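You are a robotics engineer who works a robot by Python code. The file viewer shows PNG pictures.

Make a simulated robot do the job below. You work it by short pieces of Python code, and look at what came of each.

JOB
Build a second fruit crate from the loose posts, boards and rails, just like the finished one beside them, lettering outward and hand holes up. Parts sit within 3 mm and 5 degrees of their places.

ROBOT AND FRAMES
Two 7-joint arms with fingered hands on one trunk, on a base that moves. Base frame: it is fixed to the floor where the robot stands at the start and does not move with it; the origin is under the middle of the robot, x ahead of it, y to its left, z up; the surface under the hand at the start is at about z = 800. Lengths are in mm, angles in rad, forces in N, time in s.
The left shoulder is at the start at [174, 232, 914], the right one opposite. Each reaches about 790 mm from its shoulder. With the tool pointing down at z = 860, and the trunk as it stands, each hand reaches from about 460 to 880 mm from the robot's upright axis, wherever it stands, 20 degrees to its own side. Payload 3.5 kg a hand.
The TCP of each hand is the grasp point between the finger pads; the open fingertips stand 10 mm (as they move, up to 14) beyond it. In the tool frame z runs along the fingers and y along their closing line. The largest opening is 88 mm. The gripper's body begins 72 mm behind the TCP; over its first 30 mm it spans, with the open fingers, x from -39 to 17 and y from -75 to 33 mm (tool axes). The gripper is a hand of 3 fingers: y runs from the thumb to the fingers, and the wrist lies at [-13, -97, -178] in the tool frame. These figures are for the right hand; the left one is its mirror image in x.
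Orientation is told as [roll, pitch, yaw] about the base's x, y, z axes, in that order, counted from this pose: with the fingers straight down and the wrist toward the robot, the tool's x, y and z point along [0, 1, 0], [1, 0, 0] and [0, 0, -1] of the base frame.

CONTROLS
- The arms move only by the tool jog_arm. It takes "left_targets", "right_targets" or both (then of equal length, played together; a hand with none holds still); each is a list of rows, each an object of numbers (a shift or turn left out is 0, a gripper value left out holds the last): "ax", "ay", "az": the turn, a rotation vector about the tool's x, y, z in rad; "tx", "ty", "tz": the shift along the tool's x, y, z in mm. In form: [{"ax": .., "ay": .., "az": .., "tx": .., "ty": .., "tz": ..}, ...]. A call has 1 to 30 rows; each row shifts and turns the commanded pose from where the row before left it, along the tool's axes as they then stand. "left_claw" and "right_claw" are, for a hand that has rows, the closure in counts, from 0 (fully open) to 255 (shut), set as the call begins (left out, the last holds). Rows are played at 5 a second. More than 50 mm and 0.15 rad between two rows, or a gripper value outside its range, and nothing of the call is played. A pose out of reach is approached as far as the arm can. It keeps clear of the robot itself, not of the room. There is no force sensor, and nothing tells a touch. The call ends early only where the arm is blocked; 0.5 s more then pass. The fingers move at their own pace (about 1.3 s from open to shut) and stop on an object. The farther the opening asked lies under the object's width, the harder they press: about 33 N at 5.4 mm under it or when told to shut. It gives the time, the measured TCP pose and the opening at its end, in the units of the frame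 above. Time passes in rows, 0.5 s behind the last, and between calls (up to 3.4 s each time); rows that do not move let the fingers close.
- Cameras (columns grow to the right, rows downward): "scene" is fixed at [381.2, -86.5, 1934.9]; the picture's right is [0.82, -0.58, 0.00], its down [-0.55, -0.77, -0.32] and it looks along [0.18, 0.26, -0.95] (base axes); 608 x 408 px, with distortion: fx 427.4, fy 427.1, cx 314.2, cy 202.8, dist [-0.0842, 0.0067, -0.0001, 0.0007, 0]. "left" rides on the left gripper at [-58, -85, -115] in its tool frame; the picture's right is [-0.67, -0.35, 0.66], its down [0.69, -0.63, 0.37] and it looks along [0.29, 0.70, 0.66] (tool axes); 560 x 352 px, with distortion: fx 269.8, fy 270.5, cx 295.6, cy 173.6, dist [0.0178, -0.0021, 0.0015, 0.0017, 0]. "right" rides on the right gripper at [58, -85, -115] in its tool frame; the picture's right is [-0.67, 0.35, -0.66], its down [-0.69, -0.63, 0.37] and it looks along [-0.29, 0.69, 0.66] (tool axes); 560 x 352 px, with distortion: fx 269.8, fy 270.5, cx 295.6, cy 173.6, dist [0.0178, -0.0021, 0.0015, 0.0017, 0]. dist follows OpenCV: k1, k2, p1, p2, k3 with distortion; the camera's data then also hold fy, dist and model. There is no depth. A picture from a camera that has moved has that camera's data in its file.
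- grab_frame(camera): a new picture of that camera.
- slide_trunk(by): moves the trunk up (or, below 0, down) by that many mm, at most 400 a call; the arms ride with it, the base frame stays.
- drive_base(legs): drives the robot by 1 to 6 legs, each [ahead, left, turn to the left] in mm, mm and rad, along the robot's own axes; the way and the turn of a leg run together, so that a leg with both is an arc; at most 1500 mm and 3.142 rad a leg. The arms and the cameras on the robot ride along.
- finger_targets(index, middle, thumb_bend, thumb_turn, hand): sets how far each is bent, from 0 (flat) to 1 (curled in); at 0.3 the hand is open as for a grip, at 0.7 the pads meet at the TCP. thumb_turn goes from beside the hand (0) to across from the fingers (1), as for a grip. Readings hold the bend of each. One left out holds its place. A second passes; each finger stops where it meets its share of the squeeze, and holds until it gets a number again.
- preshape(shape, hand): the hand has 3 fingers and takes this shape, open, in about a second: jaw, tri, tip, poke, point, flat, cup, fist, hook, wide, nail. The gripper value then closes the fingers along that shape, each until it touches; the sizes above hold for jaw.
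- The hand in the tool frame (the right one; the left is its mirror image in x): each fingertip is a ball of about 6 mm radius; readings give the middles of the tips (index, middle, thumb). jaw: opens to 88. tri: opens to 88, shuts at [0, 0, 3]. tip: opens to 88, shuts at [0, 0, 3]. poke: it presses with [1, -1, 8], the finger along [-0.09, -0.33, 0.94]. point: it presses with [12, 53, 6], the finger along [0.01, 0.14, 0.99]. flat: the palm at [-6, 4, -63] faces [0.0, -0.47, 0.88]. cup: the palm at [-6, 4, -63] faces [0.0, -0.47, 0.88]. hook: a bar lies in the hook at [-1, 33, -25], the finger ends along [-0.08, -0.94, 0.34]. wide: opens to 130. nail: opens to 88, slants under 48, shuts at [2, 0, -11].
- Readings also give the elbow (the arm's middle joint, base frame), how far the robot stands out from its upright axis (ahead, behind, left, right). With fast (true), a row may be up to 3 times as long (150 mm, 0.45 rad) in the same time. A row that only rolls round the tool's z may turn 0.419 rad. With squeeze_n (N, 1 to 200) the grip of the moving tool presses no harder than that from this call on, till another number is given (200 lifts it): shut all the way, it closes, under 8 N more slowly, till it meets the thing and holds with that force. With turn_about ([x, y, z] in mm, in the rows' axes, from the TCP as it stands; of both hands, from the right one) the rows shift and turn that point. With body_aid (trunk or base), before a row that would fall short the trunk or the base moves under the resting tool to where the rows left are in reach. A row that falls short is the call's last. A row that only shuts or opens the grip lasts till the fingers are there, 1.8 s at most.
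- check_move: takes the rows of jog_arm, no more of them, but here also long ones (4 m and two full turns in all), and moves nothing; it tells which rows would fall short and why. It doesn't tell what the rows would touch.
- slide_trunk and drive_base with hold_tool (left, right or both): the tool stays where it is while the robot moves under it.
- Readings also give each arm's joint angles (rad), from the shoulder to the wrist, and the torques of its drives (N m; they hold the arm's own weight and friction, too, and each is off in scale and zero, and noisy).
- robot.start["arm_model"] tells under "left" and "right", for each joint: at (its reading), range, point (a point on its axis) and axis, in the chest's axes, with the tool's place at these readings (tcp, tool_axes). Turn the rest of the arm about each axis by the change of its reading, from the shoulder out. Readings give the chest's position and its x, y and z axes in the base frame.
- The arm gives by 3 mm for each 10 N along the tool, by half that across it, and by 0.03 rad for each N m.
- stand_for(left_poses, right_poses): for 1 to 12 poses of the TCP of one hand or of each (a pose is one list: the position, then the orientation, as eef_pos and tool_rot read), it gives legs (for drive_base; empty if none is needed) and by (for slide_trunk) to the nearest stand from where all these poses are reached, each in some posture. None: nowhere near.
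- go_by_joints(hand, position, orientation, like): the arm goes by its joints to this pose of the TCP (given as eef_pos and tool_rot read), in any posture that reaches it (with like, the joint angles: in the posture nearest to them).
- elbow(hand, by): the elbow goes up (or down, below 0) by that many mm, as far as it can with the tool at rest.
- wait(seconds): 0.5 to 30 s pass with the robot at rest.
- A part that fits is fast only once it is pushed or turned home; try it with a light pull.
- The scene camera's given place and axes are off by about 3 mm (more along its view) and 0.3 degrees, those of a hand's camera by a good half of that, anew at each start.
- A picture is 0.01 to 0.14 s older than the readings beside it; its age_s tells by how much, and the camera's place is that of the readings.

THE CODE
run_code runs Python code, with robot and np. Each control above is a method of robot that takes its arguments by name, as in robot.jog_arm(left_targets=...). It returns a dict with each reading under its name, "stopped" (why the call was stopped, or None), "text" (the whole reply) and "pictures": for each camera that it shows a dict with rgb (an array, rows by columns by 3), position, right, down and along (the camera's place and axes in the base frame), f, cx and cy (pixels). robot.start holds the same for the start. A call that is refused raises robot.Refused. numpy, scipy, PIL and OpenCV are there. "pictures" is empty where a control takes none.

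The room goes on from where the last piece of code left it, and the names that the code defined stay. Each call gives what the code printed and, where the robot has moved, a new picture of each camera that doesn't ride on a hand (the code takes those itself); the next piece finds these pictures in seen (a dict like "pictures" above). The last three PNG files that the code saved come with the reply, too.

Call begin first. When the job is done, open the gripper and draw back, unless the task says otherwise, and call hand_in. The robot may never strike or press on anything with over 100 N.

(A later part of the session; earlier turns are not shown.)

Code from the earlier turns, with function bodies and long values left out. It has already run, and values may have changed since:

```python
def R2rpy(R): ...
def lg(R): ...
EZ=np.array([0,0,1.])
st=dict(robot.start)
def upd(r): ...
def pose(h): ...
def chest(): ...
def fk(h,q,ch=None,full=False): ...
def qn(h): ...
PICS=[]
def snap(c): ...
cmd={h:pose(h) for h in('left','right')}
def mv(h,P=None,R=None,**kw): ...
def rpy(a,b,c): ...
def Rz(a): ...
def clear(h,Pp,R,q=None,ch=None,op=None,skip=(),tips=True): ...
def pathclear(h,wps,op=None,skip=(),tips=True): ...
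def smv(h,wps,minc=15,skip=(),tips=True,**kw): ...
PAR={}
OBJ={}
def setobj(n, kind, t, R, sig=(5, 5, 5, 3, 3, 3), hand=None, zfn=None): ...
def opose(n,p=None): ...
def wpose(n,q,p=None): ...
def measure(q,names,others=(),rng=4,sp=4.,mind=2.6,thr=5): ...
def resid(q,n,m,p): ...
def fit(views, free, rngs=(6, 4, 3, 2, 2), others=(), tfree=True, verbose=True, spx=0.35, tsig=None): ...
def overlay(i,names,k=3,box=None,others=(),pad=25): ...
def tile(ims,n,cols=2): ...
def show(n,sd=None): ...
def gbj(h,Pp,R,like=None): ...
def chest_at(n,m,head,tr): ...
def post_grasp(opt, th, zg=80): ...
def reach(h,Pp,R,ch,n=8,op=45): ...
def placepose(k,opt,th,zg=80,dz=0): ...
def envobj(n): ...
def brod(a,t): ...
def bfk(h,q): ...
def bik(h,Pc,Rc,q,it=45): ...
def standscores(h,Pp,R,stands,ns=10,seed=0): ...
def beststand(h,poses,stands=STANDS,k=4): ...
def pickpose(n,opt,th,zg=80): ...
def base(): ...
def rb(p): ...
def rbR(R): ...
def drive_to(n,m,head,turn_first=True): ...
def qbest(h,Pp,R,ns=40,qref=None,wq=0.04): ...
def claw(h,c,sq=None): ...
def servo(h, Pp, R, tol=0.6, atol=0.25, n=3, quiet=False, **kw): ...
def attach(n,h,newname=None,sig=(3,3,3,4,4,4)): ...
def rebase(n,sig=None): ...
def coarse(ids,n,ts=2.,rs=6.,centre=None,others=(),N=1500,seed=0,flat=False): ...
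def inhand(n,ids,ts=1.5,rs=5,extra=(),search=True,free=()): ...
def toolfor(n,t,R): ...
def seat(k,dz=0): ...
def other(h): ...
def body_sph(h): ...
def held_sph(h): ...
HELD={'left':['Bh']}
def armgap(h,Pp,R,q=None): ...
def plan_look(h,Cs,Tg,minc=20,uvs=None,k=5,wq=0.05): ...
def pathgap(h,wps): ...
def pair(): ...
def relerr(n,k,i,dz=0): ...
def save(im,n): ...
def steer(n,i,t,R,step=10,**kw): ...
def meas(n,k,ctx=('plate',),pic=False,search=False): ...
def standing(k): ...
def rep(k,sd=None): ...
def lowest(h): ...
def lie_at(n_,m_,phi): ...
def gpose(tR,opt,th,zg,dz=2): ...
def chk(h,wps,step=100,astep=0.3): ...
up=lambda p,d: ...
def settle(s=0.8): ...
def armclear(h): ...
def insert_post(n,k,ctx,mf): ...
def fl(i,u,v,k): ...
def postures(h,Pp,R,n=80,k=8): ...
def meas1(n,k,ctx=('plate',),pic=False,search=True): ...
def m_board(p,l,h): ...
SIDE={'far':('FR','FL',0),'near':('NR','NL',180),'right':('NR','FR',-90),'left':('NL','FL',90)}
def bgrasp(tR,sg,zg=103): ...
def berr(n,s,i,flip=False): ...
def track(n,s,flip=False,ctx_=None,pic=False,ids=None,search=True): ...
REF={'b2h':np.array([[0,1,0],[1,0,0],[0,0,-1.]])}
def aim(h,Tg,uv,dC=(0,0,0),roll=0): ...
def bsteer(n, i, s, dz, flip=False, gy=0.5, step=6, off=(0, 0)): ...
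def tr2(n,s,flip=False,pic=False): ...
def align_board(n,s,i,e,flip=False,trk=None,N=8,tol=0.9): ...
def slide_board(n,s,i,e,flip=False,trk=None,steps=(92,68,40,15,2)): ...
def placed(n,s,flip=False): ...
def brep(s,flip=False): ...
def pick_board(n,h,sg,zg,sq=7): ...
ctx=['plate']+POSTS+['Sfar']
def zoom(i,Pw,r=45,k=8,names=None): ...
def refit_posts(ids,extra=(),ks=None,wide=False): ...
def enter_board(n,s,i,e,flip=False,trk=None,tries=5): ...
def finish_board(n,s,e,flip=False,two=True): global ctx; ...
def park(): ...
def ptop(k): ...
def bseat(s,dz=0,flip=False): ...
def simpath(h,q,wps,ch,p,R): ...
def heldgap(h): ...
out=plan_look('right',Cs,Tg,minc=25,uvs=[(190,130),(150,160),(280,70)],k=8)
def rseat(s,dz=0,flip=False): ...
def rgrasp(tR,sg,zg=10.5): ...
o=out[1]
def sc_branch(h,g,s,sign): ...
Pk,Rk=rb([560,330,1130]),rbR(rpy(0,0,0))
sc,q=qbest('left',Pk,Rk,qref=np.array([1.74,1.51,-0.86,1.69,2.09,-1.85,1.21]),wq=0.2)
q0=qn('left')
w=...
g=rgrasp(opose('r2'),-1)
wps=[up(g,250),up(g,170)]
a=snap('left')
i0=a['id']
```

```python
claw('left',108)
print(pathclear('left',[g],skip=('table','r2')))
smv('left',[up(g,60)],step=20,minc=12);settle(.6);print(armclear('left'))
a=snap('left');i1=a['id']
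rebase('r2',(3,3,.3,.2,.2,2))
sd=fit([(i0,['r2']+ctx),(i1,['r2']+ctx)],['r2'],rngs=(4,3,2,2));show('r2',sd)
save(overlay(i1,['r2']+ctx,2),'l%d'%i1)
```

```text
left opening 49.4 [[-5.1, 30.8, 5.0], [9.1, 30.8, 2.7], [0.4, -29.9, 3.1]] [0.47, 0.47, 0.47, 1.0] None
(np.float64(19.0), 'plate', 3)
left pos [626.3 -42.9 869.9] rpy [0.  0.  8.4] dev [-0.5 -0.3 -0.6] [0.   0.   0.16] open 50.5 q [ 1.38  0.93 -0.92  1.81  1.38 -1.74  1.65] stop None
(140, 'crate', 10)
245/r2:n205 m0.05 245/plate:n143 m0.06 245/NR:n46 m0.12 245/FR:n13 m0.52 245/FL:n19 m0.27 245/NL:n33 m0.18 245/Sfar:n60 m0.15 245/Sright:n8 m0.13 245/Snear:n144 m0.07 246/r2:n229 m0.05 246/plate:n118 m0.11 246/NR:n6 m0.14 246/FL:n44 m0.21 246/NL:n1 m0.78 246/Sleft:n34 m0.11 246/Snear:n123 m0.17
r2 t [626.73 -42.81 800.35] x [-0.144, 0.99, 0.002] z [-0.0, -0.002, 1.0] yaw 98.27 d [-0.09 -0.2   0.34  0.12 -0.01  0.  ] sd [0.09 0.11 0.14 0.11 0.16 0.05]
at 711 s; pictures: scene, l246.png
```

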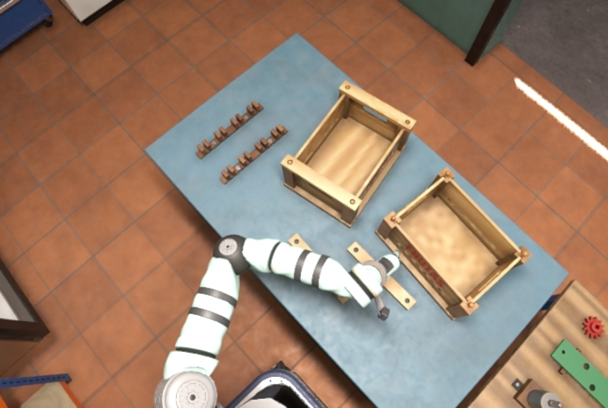

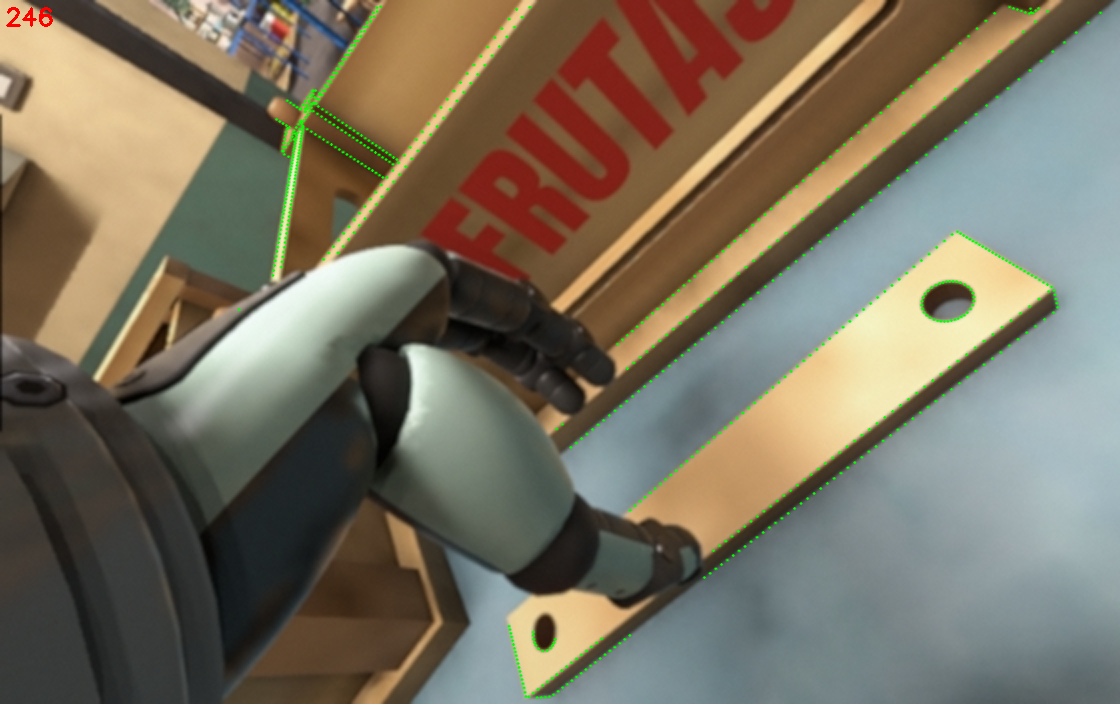

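```python
def pick_rail(n,h,sg,zg=11.3,sq=9):
    t,R=opose(n);t=np.r_[t[:2],800.];pp=rgrasp((t,Rz(np.arctan2(R[1,0],R[0,0]))),sg,zg);d=26
    mv(h,*up(pp,d),step=15,quiet=True);settle(.5);servo(h,*up(pp,d),tol=0.8)
    mv(h,cmd[h][0]-EZ*(d-4),step=8,quiet=True);settle(.5);e=pose(h)[0]-pp[0];print('above grip',e)
    mv(h,cmd[h][0]-EZ*e[2],step=4,quiet=True);settle(.5);print('at grip',pose(h)[0]-pp[0],armclear(h))
    claw(h,255,sq);settle(1);print(st[h+'_opening'],st[h+'_fingertips'])
    attach(n,h);HELD[h]=[n+'h'];REF[n+'h']=opose(n+'h')[1]
    mv(h,cmd[h][0]+EZ*32,step=8,quiet=True);settle(.5)
    a=snap(h);inhand(n+'h',[a['id']],rs=2,ts=1);print(st[h+'_opening'],st[h+'_fingertips'])
    save(overlay(a['id'],[n+'h'],2),'l%d'%a['id'])
pick_rail('r2','left',-1)
```

```text
servo err [ 0.3 -1.3 -0.3] [-0.06  0.05  0.04]
above grip [ 0.27 -2.19  3.7 ]
at grip [-1.03 -2.29  1.  ] (117, 'r1', 10)
left opening 26.0 [[-5.4, 18.2, 3.7], [8.8, 18.3, 3.2], [0.1, -21.9, 3.1]] [0.59, 0.58, 0.57, 1.0] None
25.3 [[-4.7, 18.7, 3.8], [8.8, 17.4, 2.7], [0.1, -21.9, 3.1]]
247/r2h:n223 m0.08
r2h t [ 1.28 -1.26 11.73] x [1.0, 0.007, 0.008] z [0.008, -0.009, -1.0] yaw 0.38 d [ 0.76 -0.34 -0.76 -0.34 -0.85  0.54] sd [0.08 0.08 0.09 0.21 0.08 0.06]
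25.3 [[-4.7, 18.7, 3.8], [8.8, 17.4, 2.7], [0.1, -21.9, 3.1]]
at 723 s; pictures: scene, l247.png
```

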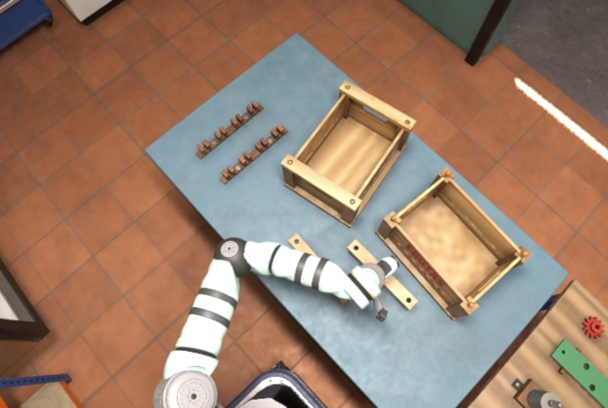

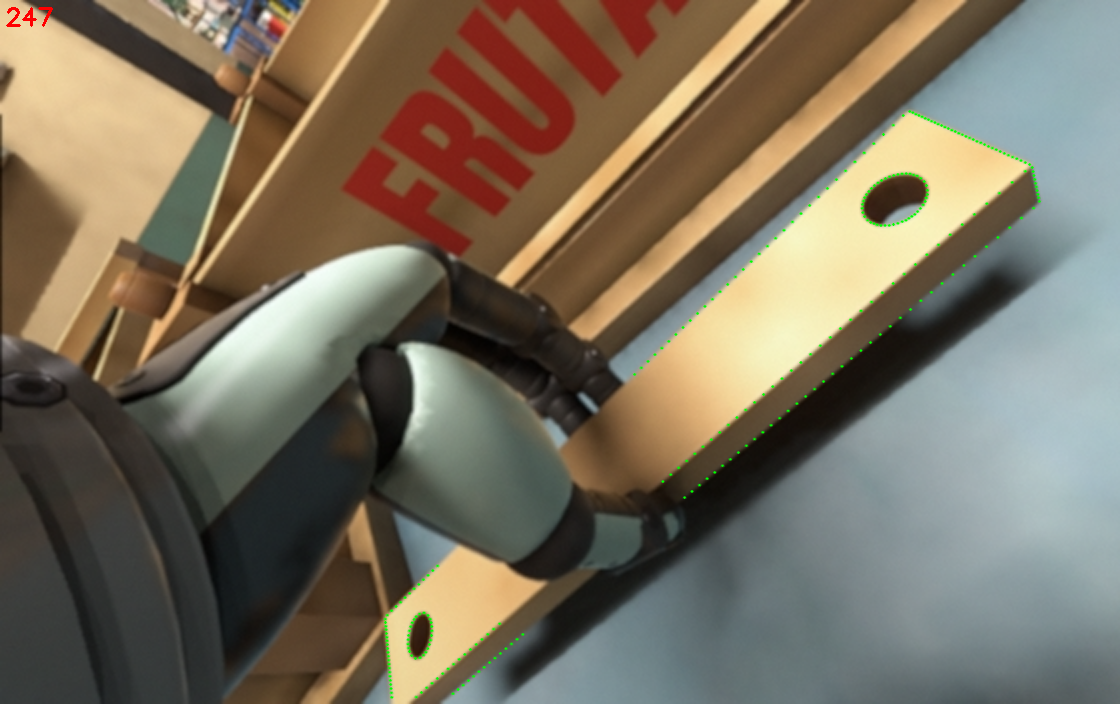

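```python
p,R=cmd['left']
mv('left',p+np.array([-12,0,70.]),step=14);mv('left',np.r_[p[:2]+[-15,0],1070.],step=20);settle(.4)
print(lowest('left'),lowest('right'),armclear('left'),armclear('right'))
smv('right',[(rb([480,-260,1140]),rbR(rpy(0,10,20)))],minc=20)
drive_to(50,-380,0)
drive_to(110,-380,-25)
a=snap('left');rebase('r2h',(2,2,2,3,3,3));inhand('r2h',[a['id']],rs=2,ts=1)
P1,R1=toolfor('r2h',*rseat('right',70));print(P1,np.degrees(R2rpy(R1)),cmd['left'][0],np.degrees(R2rpy(cmd['left'][1])))
```

```text
left pos [614.6 -45.3 915. ] rpy [-0.1  0.1  8.4] dev [ 0.7 -2.1  0.2] [ 0.04  0.12 -0.02] open 25.4 q [ 1.46  0.97 -0.9   1.86  1.52 -1.84  1.7 ] stop None
left pos [ 612.3  -44.3 1071.1] rpy [-0.1  0.1  8.4] dev [ 1.4 -1.1  1.1] [ 0.04  0.12 -0.02] open 25.4 q [ 1.82  1.01 -0.89  1.69  1.93 -2.07  1.71] stop None
1043 1070 (242, 'crate', 7) (291, 'bench2', 2)
right pos [ 559.2 -453.4 1139.8] rpy [ 0.  10.  28.2] dev [ 2.3  0.4 -0.2] [ 0.01 -0.03 -0.06] open 66.8 q [ 1.75  1.37 -0.58  1.78  2.59 -2.35  1.43] stop None
base n,m,head 50.2 -390.0 -0.3 chest [155.4, -368.8, 1055.0] out [645.0, 252.0, 453.0, 539.0]
base n,m,head 109.8 -378.5 -24.8 chest [211.4, -373.6, 1055.8] out [645.0, 264.0, 453.0, 538.0]
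248/r2h:n211 m0.13
r2h t [ 1.42 -1.23 11.53] x [1.0, 0.0, -0.003] z [-0.003, -0.004, -1.0] yaw 0.02 d [ 0.3  -0.21 -0.16  0.41 -0.26  0.16] sd [0.08 0.09 0.09 0.22 0.09 0.06]
[ 814.43 -218.69 1019.33] [ -0.19   0.21 -86.49] [ 771.6 -392.9 1070.2] [  0.06   0.17 -16.62]
at 735 s; pictures: scene
```

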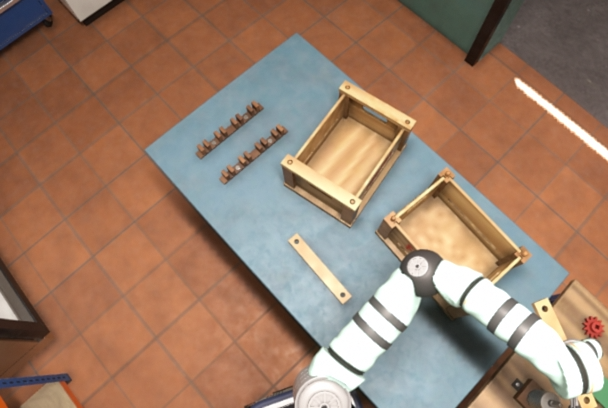

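```python
wps=[(np.r_[P1[:2],1060.],R1),(P1,R1)]
print(chk('left',wps,step=30,astep=0.1),pathclear('left',wps),pathgap('left',wps))
smv('left',wps[:1],step=25,astep=0.09,minc=30);print(armclear('left'))
smv('left',wps[1:],step=20,minc=30);settle(.6);print(armclear('left'))
a=snap('left');save(overlay(a['id'],['r2h']+ctx,2),'l%d'%a['id'])
Tg=np.array([790,-219,945.])
Cs=[[x,y,z] for x in(600,660,720,780) for y in(-300,-360,-420) for z in(985,1030)]
out=plan_look('right',Cs,Tg,minc=25,uvs=[(190,130),(150,160),(280,70)],k=10)
```

```text
every row is in reach (15 rows) (np.float64(72.0), 'Sright', 1) 313
left pos [ 814.5 -217.  1060.8] rpy [  0.1   0.  -86.5] dev [0.1 1.7 0.8] [-0.19 -0.26  0.03] open 25.9 q [ 1.48  1.17 -0.4   1.2   2.6  -2.24  0.06] stop None
(106, 'NL', 4)
left pos [ 814.1 -218.5 1019.7] rpy [  0.1   0.3 -86.3] dev [-0.3  0.2  0.4] [ 0.1  -0.3   0.14] open 25.9 q [ 1.34  1.16 -0.34  1.28  2.51 -2.14 -0.  ] stop None
(84, 'NL', 6)
0.46 [ 712. -310.  924.] [ 6. -9. 19.] [ 1.74  0.25 -1.09  1.51  1.25 -1.46  1.47] [ 600. -300. 1030.] (280, 70) (np.float64(47.7), 'NR') 55
0.45 [ 712. -310.  924.] [ 6. -9. 19.] [ 1.78  0.27 -1.14  1.51  1.26 -1.41  1.49] [ 600. -300. 1030.] (280, 70) (np.float64(47.7), 'NR') 55
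0.45 [ 712. -310.  924.] [ 6. -9. 19.] [ 1.79  0.27 -1.15  1.51  1.27 -1.4   1.49] [ 600. -300. 1030.] (280, 70) (np.float64(47.7), 'NR') 55
0.45 [ 726. -323.  944.] [-12.  -8.  29.] [ 1.82  0.2  -1.09  1.44  1.26 -1.58  1.23] [ 600. -300. 1030.] (280, 70) (np.float64(52.6), 'NR') 45
0.44 [ 726. -323.  944.] [-12.  -8.  29.] [ 1.92  0.25 -1.22  1.44  1.32 -1.47  1.27] [ 600. -300. 1030.] (280, 70) (np.float64(52.6), 'NR') 45
0.44 [ 731. -350.  949.] [-13. -11.  43.] [ 1.66  0.29 -0.93  1.54  1.24 -1.46  0.84] [ 600. -360. 1030.] (280, 70) (np.float64(74.3), 'NR') 67
0.43 [ 749. -310.  990.] [-16. -30.  32.] [ 1.79  0.26 -1.12  1.58  0.83 -1.39  1.34] [ 600. -300. 1030.] (190, 130) (np.float64(75.5), 'NR') 36
0.43 [ 697. -290.  910.] [25. -6.  9.] [ 1.67  0.28 -1.12  1.57  1.19 -1.29  1.74] [ 600. -300. 1030.] (280, 70) (np.float64(33.2), 'NR') 63
0.43 [ 736. -312.  913.] [ -6. -20.  25.] [ 1.75  0.26 -1.23  1.54  0.94 -1.33  1.45] [ 600. -300.  985.] (280, 70) (np.float64(49.3), 'NR') 54
0.43 [ 749. -310.  990.] [-16. -30.  32.] [ 1.81  0.27 -1.14  1.58  0.84 -1.38  1.36] [ 600. -300. 1030.] (190, 130) (np.float64(75.5), 'NR') 36
at 740 s; pictures: scene, l249.png
```

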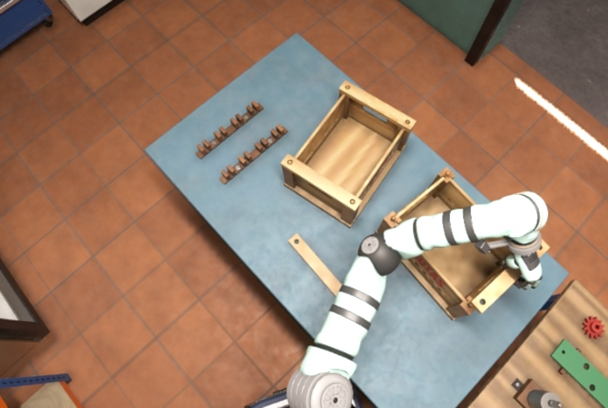

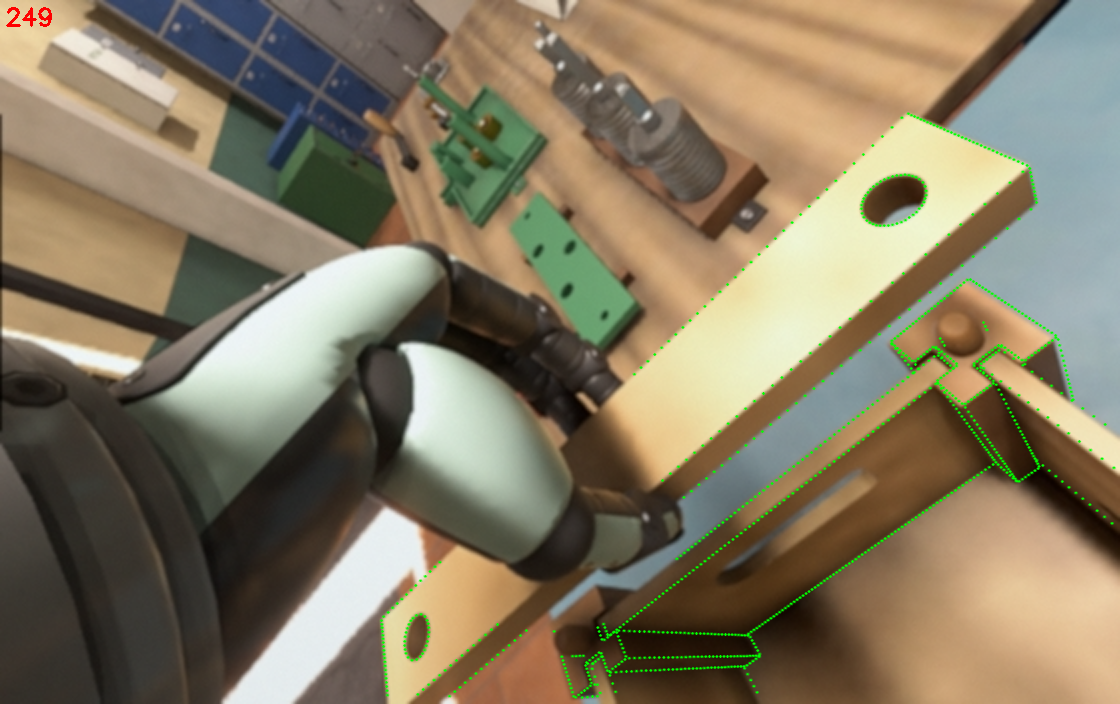

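```python
r=upd(robot.elbow(hand='left',by=45));print(r['stopped'],armclear('left'),qn('left'),pose('left')[0]-cmd['left'][0])
Tg=np.array([770,-220,945.])
Cs=[[x,y,z] for x in(580,620) for y in(-340,-380,-420) for z in(1000,1040)]
out=plan_look('right',Cs,Tg,minc=40,uvs=[(190,130),(150,160)],k=12)
```

```text
None (122, 'crate', 4) [ 1.54  1.35 -0.8   1.29  2.64 -1.84 -0.24] [-0.13  0.19  0.57]
0.44 [ 722. -332.  981.] [  1. -29.  26.] [ 1.62  0.35 -0.97  1.74  0.89 -1.33  1.34] [ 580. -340. 1040.] (190, 130) (np.float64(80.6), 'NR') 65
0.44 [ 722. -332.  981.] [  1. -29.  26.] [ 1.56  0.3  -0.89  1.74  0.87 -1.39  1.27] [ 580. -340. 1040.] (190, 130) (np.float64(80.6), 'NR') 65
0.44 [ 722. -332.  981.] [  1. -29.  26.] [ 1.55  0.29 -0.88  1.74  0.87 -1.4   1.26] [ 580. -340. 1040.] (190, 130) (np.float64(80.6), 'NR') 65
0.44 [ 711. -331.  959.] [ 21. -25.   9.] [ 1.47  0.3  -0.88  1.78  0.85 -1.4   1.59] [ 580. -340. 1040.] (190, 130) (np.float64(76.3), 'stuff') 79
0.43 [ 727. -335.  993.] [ 10. -37.  16.] [ 1.48  0.3  -0.88  1.8   0.66 -1.34  1.44] [ 580. -340. 1040.] (150, 160) (np.float64(87.2), 'stuff') 72
0.43 [ 727. -335.  993.] [ 10. -37.  16.] [ 1.47  0.29 -0.87  1.8   0.66 -1.35  1.43] [ 580. -340. 1040.] (150, 160) (np.float64(87.2), 'stuff') 72
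0.43 [ 729. -325. 1003.] [-20. -28.  44.] [ 1.66  0.29 -0.93  1.7   0.89 -1.36  0.98] [ 580. -340. 1040.] (190, 130) (np.float64(82.3), 'NR') 49
0.42 [ 722. -351.  988.] [ -1. -31.  36.] [ 1.43  0.3  -0.73  1.77  0.94 -1.29  0.92] [ 580. -380. 1040.] (190, 130) (np.float64(73.9), 'stuff') 79
0.42 [ 722. -351.  988.] [ -1. -31.  36.] [ 1.42  0.3  -0.73  1.77  0.94 -1.29  0.92] [ 580. -380. 1040.] (190, 130) (np.float64(73.9), 'stuff') 79
0.42 [ 732. -324. 1016.] [-13. -39.  39.] [ 1.57  0.3  -0.9   1.75  0.69 -1.27  1.11] [ 580. -340. 1040.] (150, 160) (np.float64(100.0), 'NR') 55
0.42 [ 727. -343. 1010.] [-23. -30.  54.] [ 1.79  0.51 -1.12  1.76  0.92 -1.01  0.93] [ 580. -380. 1040.] (190, 130) (np.float64(97.3), 'NR') 64
0.42 [ 732. -324. 1016.] [-13. -39.  39.] [ 1.56  0.28 -0.88  1.75  0.68 -1.28  1.09] [ 580. -340. 1040.] (150, 160) (np.float64(100.0), 'NR') 55
at 741 s; pictures: scene
```

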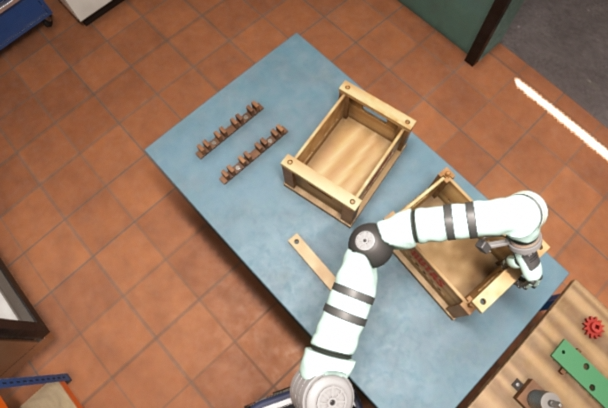

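```python
o=out[7];wps=[(o[1]+np.array([-30,-60,100.]),o[2]),(o[1],o[2])]
print(chk('right',wps,step=40,astep=0.14),pathclear('right',wps),pathgap('right',wps))
smv('right',wps[:1],step=35,astep=0.13,minc=25);print(armclear('right'))
assert armclear('right')[0]>90
smv('right',[(o[1]+np.array([-12,-24,40.]),o[2])],step=30,minc=25);print(armclear('right'))
assert armclear('right')[0]>60
smv('right',wps[1:],step=30,minc=25);settle(.7);print(armclear('right'))
def rerr(n,s,i):
    t,R=wpose(n,PICS[i]);a,b,_=SIDE[s];R0=rseat(s)[1];fl=(R[:,0]@R0[:,0])<0;e=[]
    for k,x in((a,-1),(b,1)):
        tk,Rk=opose(k);top=tk+Rk[:,2]*PAR['pL'];pg=tk+Rk[:,2]*(PAR['pL']+10)
        hc=t+R[:,0]*x*(-1 if fl else 1)*PAR['sa']/2;e.append(R0.T@(hc-np.r_[pg[:2],top[2]]))
    e=np.array(e);print('holes (along, across, up)',e[0].round(2),e[1].round(2),'rot',np.degrees(lg(rseat(s,0,fl)[1].T@R)).round(2));return e
def rtrack(n,s,pic=False,search=True):
    h=OBJ[n]['hand'];ids=list(pair()) if h=='left' else list(pair())[::-1]
    rebase(n,(2,2,2,2,2,2))
    if search: coarse(ids,n,0.5,1.2,N=700)
    fit([(i,[n]+ctx) for i in ids],[n],rngs=(3,2,2),verbose=False)
    m=measure(PICS[ids[0]],[n],ctx,2)[n];r=np.median(np.abs(resid(PICS[ids[0]],n,m,PAR)))
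    t,R=opose(n);print(ids,'t=%.1f'%st['t'],'n',len(m['ei']),'res %.2f'%r,'in hand',t.round(1),np.degrees(lg(R@REF[n].T)).round(2),st[h+'_opening'],end=' | ')
    e=rerr(n,s,ids[0])
    if pic: tile([overlay(i,[n]+ctx,1.75) for i in ids],'s%d'%ids[0],2)
    return ids[0],e
def rsteer(n,i,s,dz,step=6):
    t,R=wpose(n,PICS[i]);fl=(R[:,0]@rseat(s)[1][:,0])<0;steer(n,i,*rseat(s,dz,fl),step=step)
ids=list(pair());rebase('r2h',(2,2,2,2,2,2));refit_posts(ids,extra=['r2h'])
i,e=rtrack('r2h','right',pic=True)
```

```text
every row is in reach (14 rows) (np.float64(61.2), 'bench2', 21) 79
right pos [ 693.1 -409.9 1088.1] rpy [ -1.1 -31.6  36.2] dev [0.8 0.7 0.5] [ 0.03 -0.07  0.11] open 66.8 q [ 1.46  0.36 -0.46  1.91  1.24 -1.62  0.93] stop None
(128, 'bench2', 4)
right pos [ 711.  -373.  1026.6] rpy [ -1.  -31.5  36.1] dev [ 0.7  1.6 -1. ] [0.04 0.01 0.08] open 66.8 q [ 1.37  0.26 -0.57  1.84  1.03 -1.48  0.86] stop None
(90, 'bench2', 4)
right pos [ 721.7 -349.8  988.4] rpy [ -1.1 -31.6  36. ] dev [-0.6  0.8  0.8] [ 0.03 -0.14 -0.09] open 66.8 q [ 1.34  0.23 -0.67  1.77  0.9  -1.34  0.85] stop None
(77, 'bench2', 4)
250/r2h:n224 m0.10 250/NR:n72 m0.13 250/FR:n46 m0.16 250/Sfar:n8 m0.25 250/Sright:n107 m0.08 250/Snear:n30 m0.50 251/r2h:n80 m0.29 251/plate:n113 m0.11 251/NR:n127 m0.17 251/FR:n56 m0.14 251/FL:n49 m0.13 251/Sright:n68 m0.17 251/Snear:n66 m0.09
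NR base off [-0.61  0.06  0.15] top off [-0.45  0.28  0.15] rot [-0.11  0.07 -0.06]
FR base off [0.01 0.13 0.44] top off [ 0.26 -0.    0.44] rot [ 0.06  0.12 -0.16]
FL base off [ 0.17 -0.05  0.15] top off [ 0.3  -0.07  0.15] rot [0.01 0.06 0.43]
NL base off [0. 0. 0.] top off [0. 0. 0.] rot [0. 0. 0.]
[252, 253] t=747.1 n 224 res 0.11 in hand [ 1.5 -1.3 11.5] [ 0.16 -0.02 -0.09] 25.9 | holes (along, across, up) [-0.68  1.16 70.15] [-1.38  1.32 69.53] rot [0.24 0.1  0.05]
at 747 s; pictures: scene, s252.png
```

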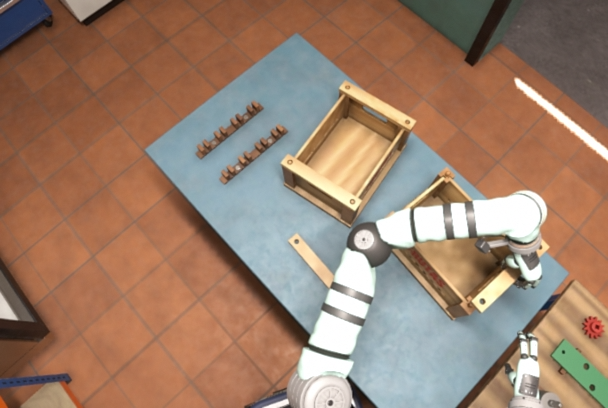

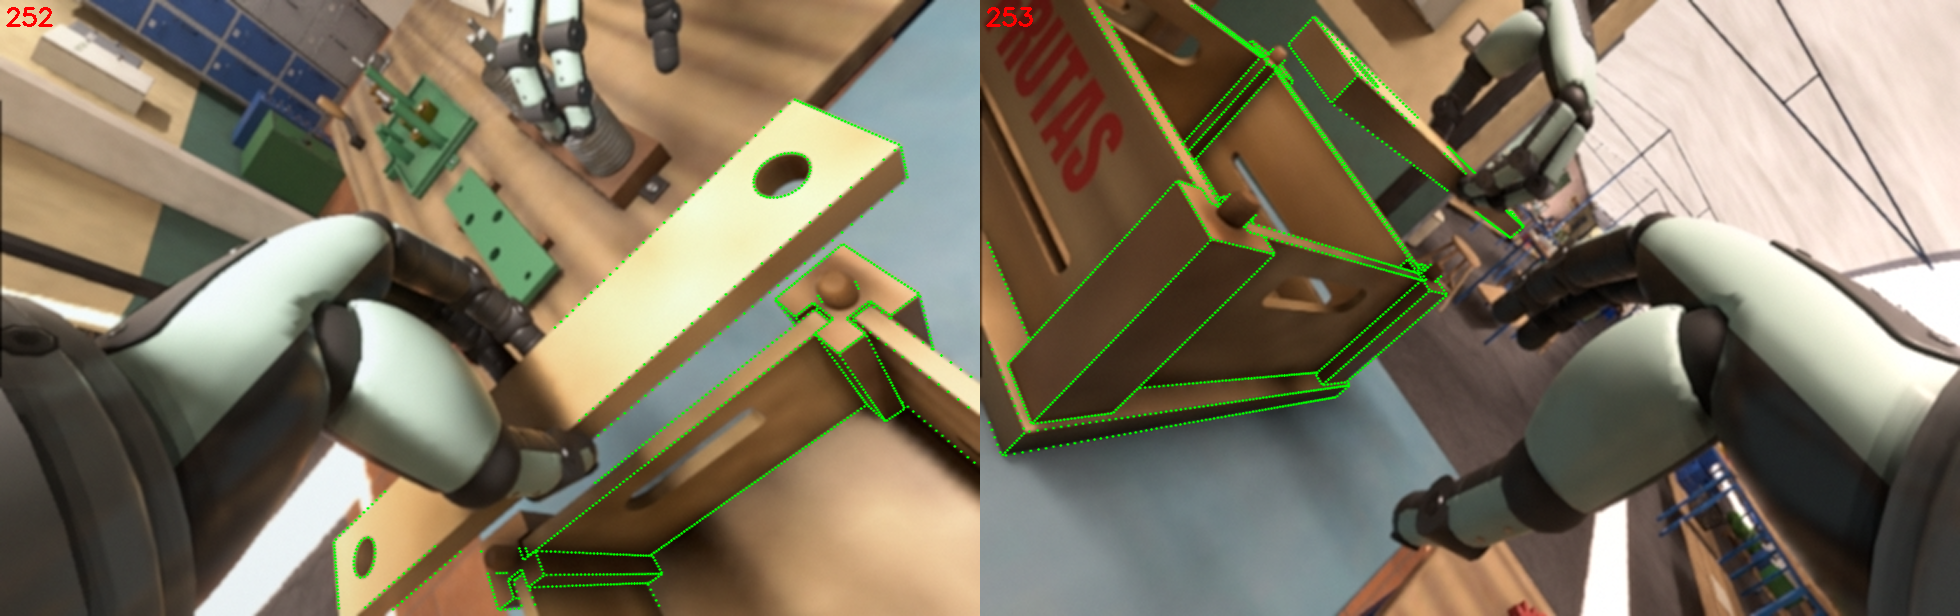

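```python
rsteer('r2h',i,'right',35,step=10);settle(.6);i,e=rtrack('r2h','right')
rsteer('r2h',i,'right',19);settle(.6);i,e=rtrack('r2h','right',pic=True)
print(armclear('left'),armgap('left',*pose('left'),qn('left')))
```

```text
[254, 255] t=749.6 n 223 res 0.09 in hand [ 1.4 -1.3 11.5] [ 0.15  0.02 -0.12] 25.9 | holes (along, across, up) [ 0.46 -0.65 34.86] [-0.25 -0.27 35.46] rot [-0.08 -0.27  0.12]
[256, 257] t=751.3 n 223 res 0.10 in hand [ 1.4 -1.3 11.5] [ 0.11  0.04 -0.13] 25.9 | holes (along, across, up) [ 0.25  0.07 19.48] [-0.45  0.5  18.83] rot [0.2  0.11 0.13]
(100, 'NL', 7) 79.04745521304137
at 751 s; pictures: scene, s256.png
```

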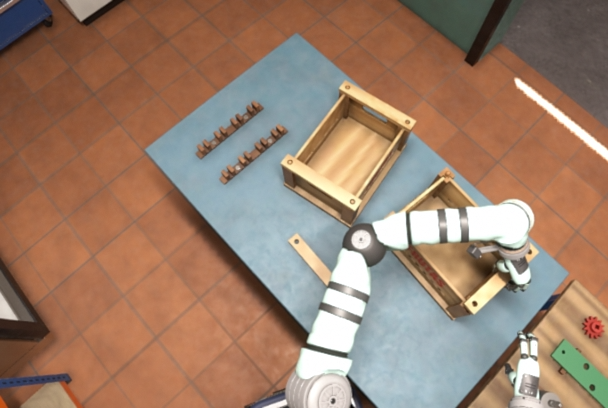

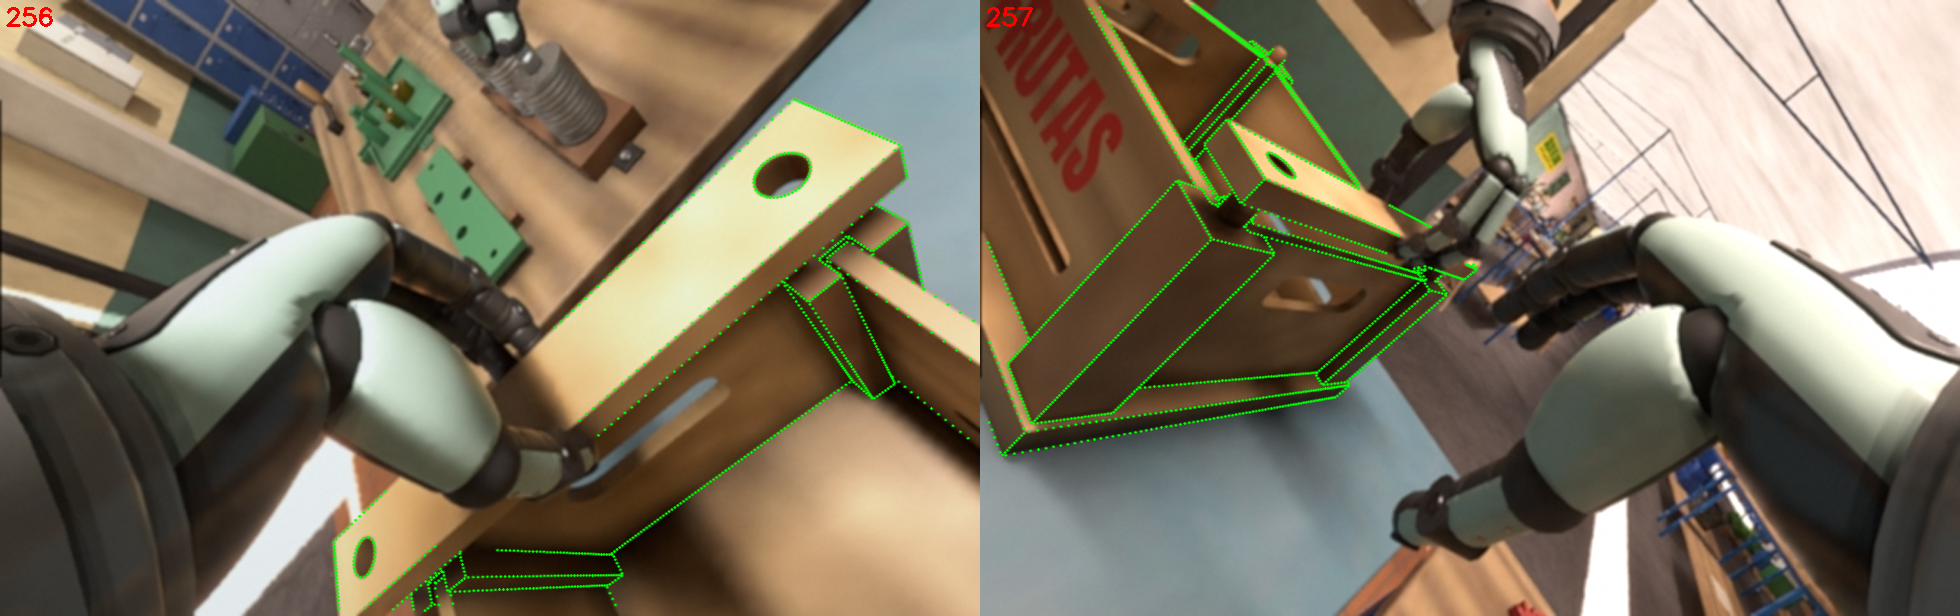

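```python
rsteer('r2h',i,'right',8,step=3);settle(.6);i,e=rtrack('r2h','right',pic=True)
```

```text
[258, 259] t=752.9 n 221 res 0.10 in hand [ 1.7 -1.2 11.5] [ 0.03  2.18 -0.28] 25.9 | holes (along, across, up) [-0.15 -0.72  5.06] [-0.99 -0.85 11.85] rot [-0.16 -2.18 -0.05]
at 753 s; pictures: scene, s258.png
```

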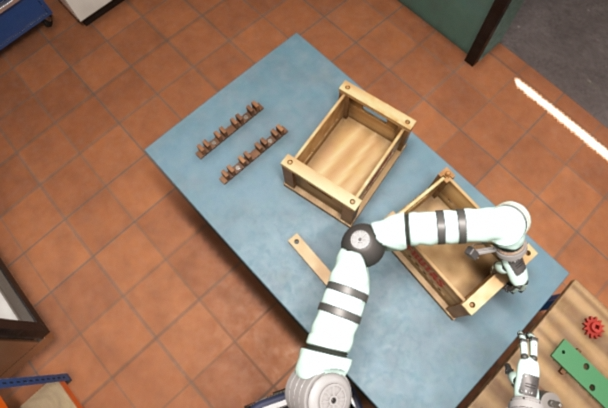

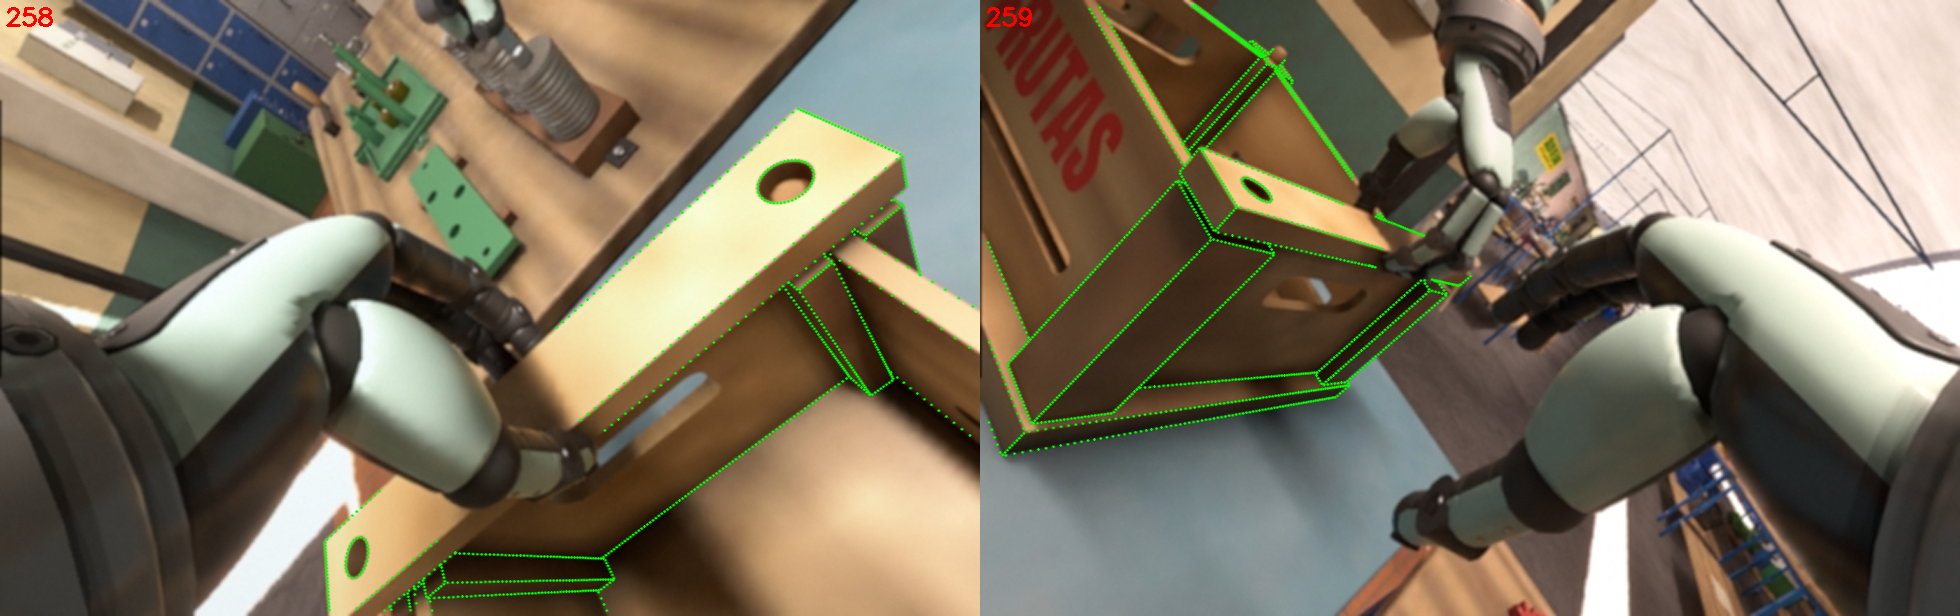

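```python
rsteer('r2h',i,'right',6,step=3);settle(.6);i,e=rtrack('r2h','right',pic=True)
```

```text
[260, 261] t=754.1 n 223 res 0.09 in hand [ 1.4 -1.2 11.6] [-0.04  0.74 -0.13] 25.9 | holes (along, across, up) [0.12 0.21 7.71] [-0.65 -0.56  2.43] rot [-0.26  1.54 -0.23]
at 754 s; pictures: scene, s260.png
```

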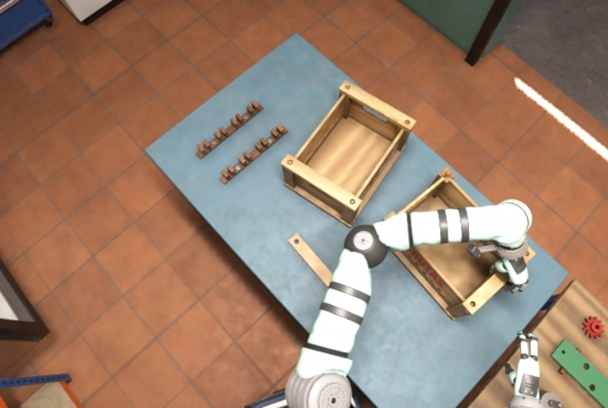

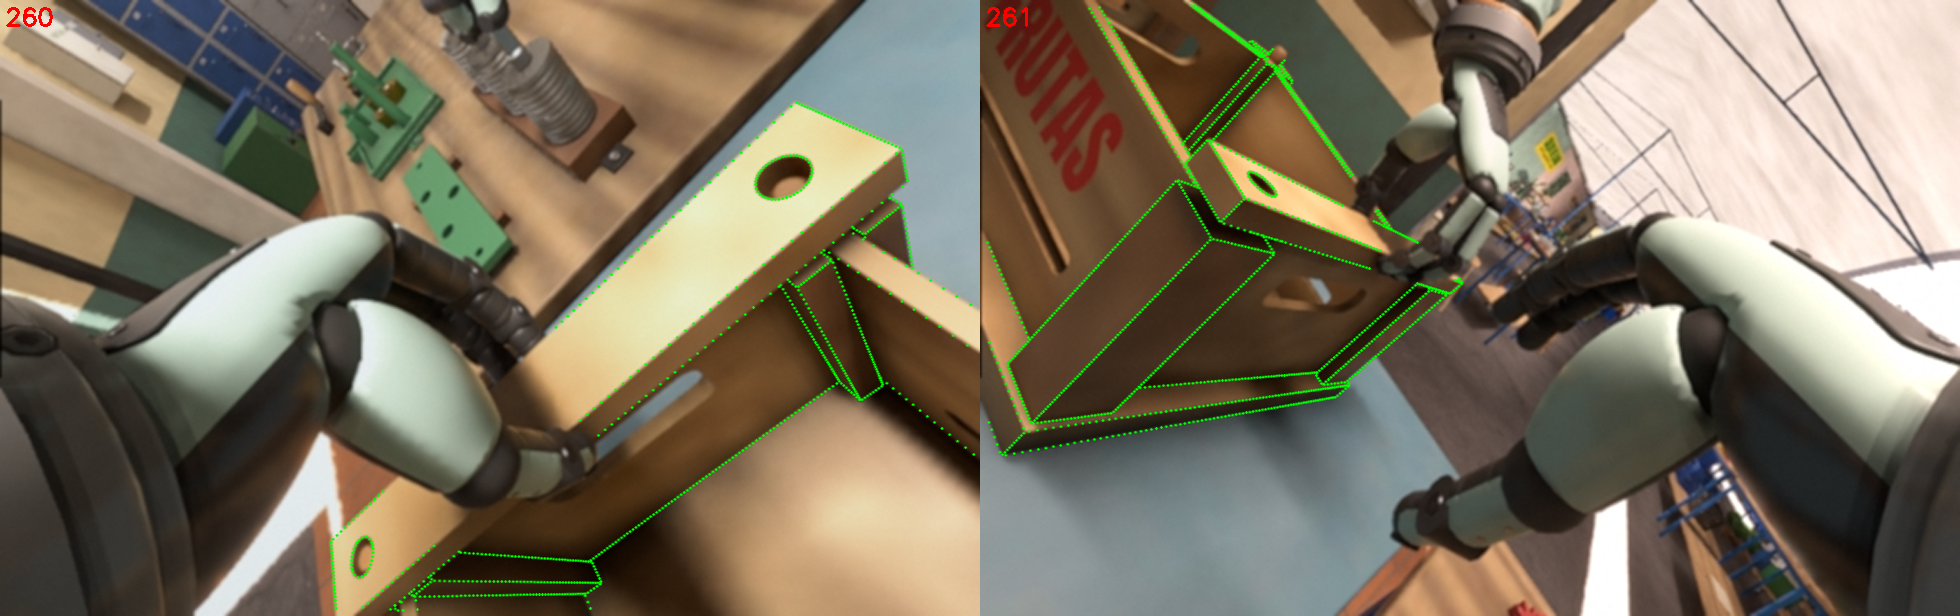

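```python
rsteer('r2h',i,'right',-1.2,step=3);settle(.6);i,e=rtrack('r2h','right',pic=True)
print(pose('left')[0]-cmd['left'][0])
```

```text
[262, 263] t=755.5 n 219 res 0.10 in hand [ 1.5 -1.3 11.3] [-0.01  0.79 -0.3 ] 26.0 | holes (along, across, up) [0.73 0.58 0.46] [0.03 0.41 0.45] rot [-0.2  -0.08 -0.05]
[-0.8  -0.31  1.34]
at 755 s; pictures: scene, s262.png
```

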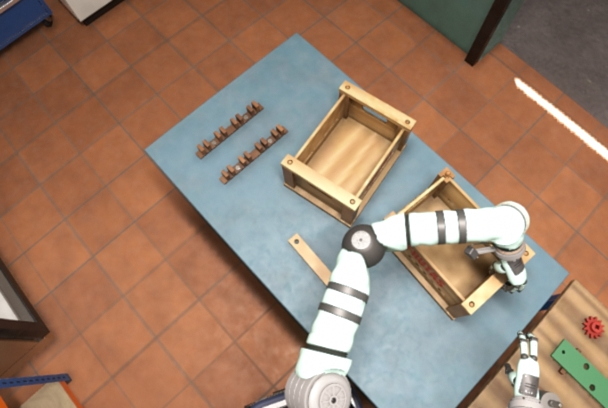

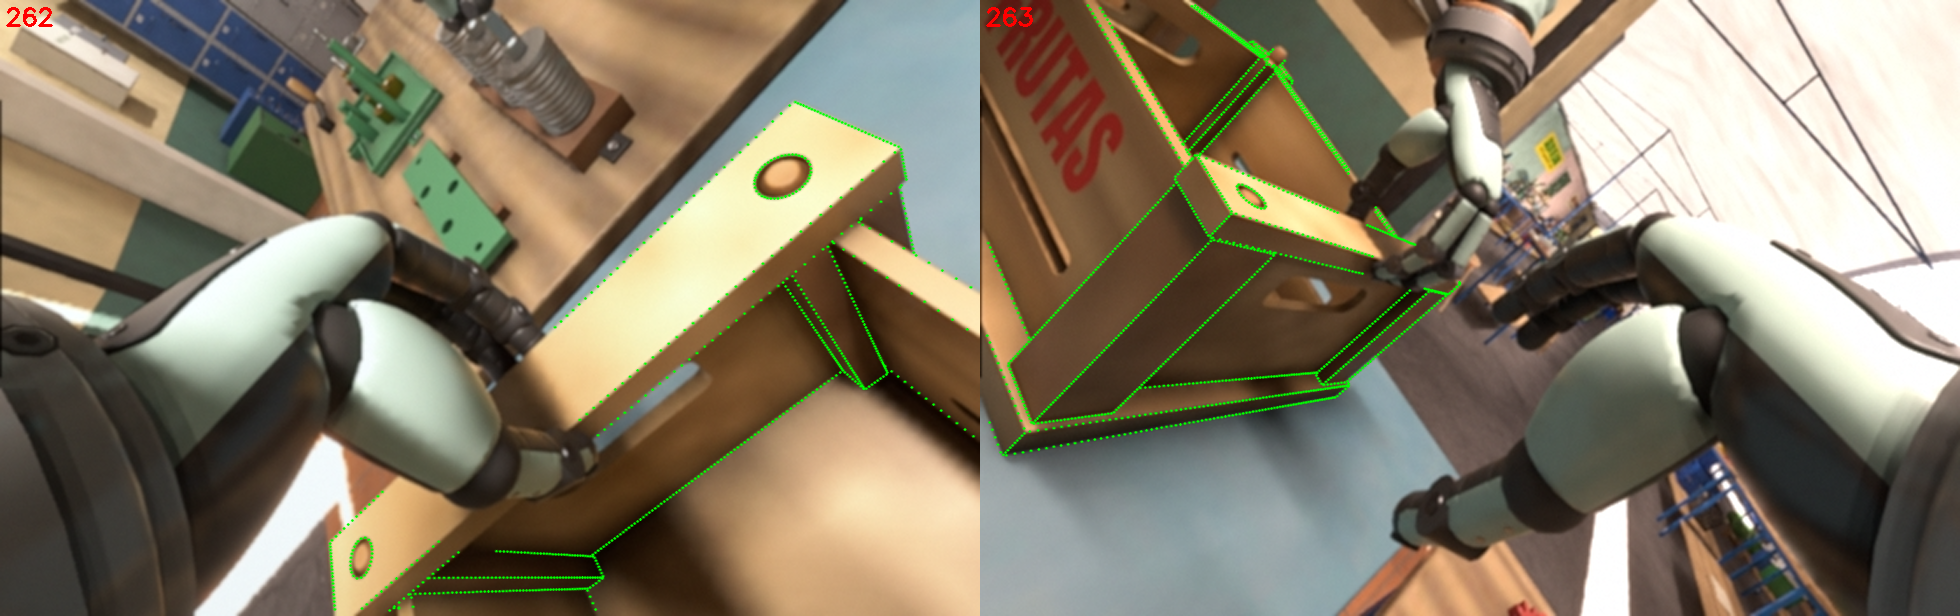

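```python
def finish_rail(n,s):
    global ctx
    h=OBJ[n]['hand']
    claw(h,100);settle(.6);HELD[h]=[]
    mv(h,cmd[h][0]+EZ*50,step=12);settle(.7)
    ids=list(pair());m='Rl'+s;t,R=rseat(s);setobj(m,'rail',t,R,(1,1,2,1,1,1));envobj(m)
    fit([(k,[m]+ctx) for k in ids],[m],rngs=(4,3,2,2));rerr(m,s,ids[0]);ctx=ctx+[m]
    tile([overlay(k,ctx,1.75) for k in ids],'s%d'%ids[0],len(ids))
finish_rail('r2h','right')
```

```text
left opening 54.4 [[-4.7, 32.6, 4.6], [9.2, 31.8, 3.2], [0.4, -33.6, 2.7]] [0.45, 0.46, 0.46, 1.0] None
left pos [ 815.  -219.8  997.3] rpy [ -0.9  -0.1 -86.6] dev [-1.4 -1.1 -1.2] [-0.32  0.01 -0.12] open 54.9 q [ 1.45  1.32 -0.78  1.29  2.6  -1.79 -0.29] stop None
264/Rlright:n222 m0.08 264/NR:n25 m0.19 264/FR:n16 m0.16 264/Sfar:n5 m0.21 264/Sright:n35 m0.13 264/Snear:n30 m0.36 265/Rlright:n142 m0.16 265/plate:n107 m0.12 265/NR:n97 m0.16 265/FR:n41 m0.11 265/FL:n48 m0.16 265/Sfar:n1 m0.58 265/Sright:n23 m0.18 265/Snear:n63 m0.09
holes (along, across, up) [0.66 0.51 0.49] [-0.05  0.49  0.4 ] rot [-0.01 -0.06 -0.  ]
at 760 s; pictures: scene, s264.png
```

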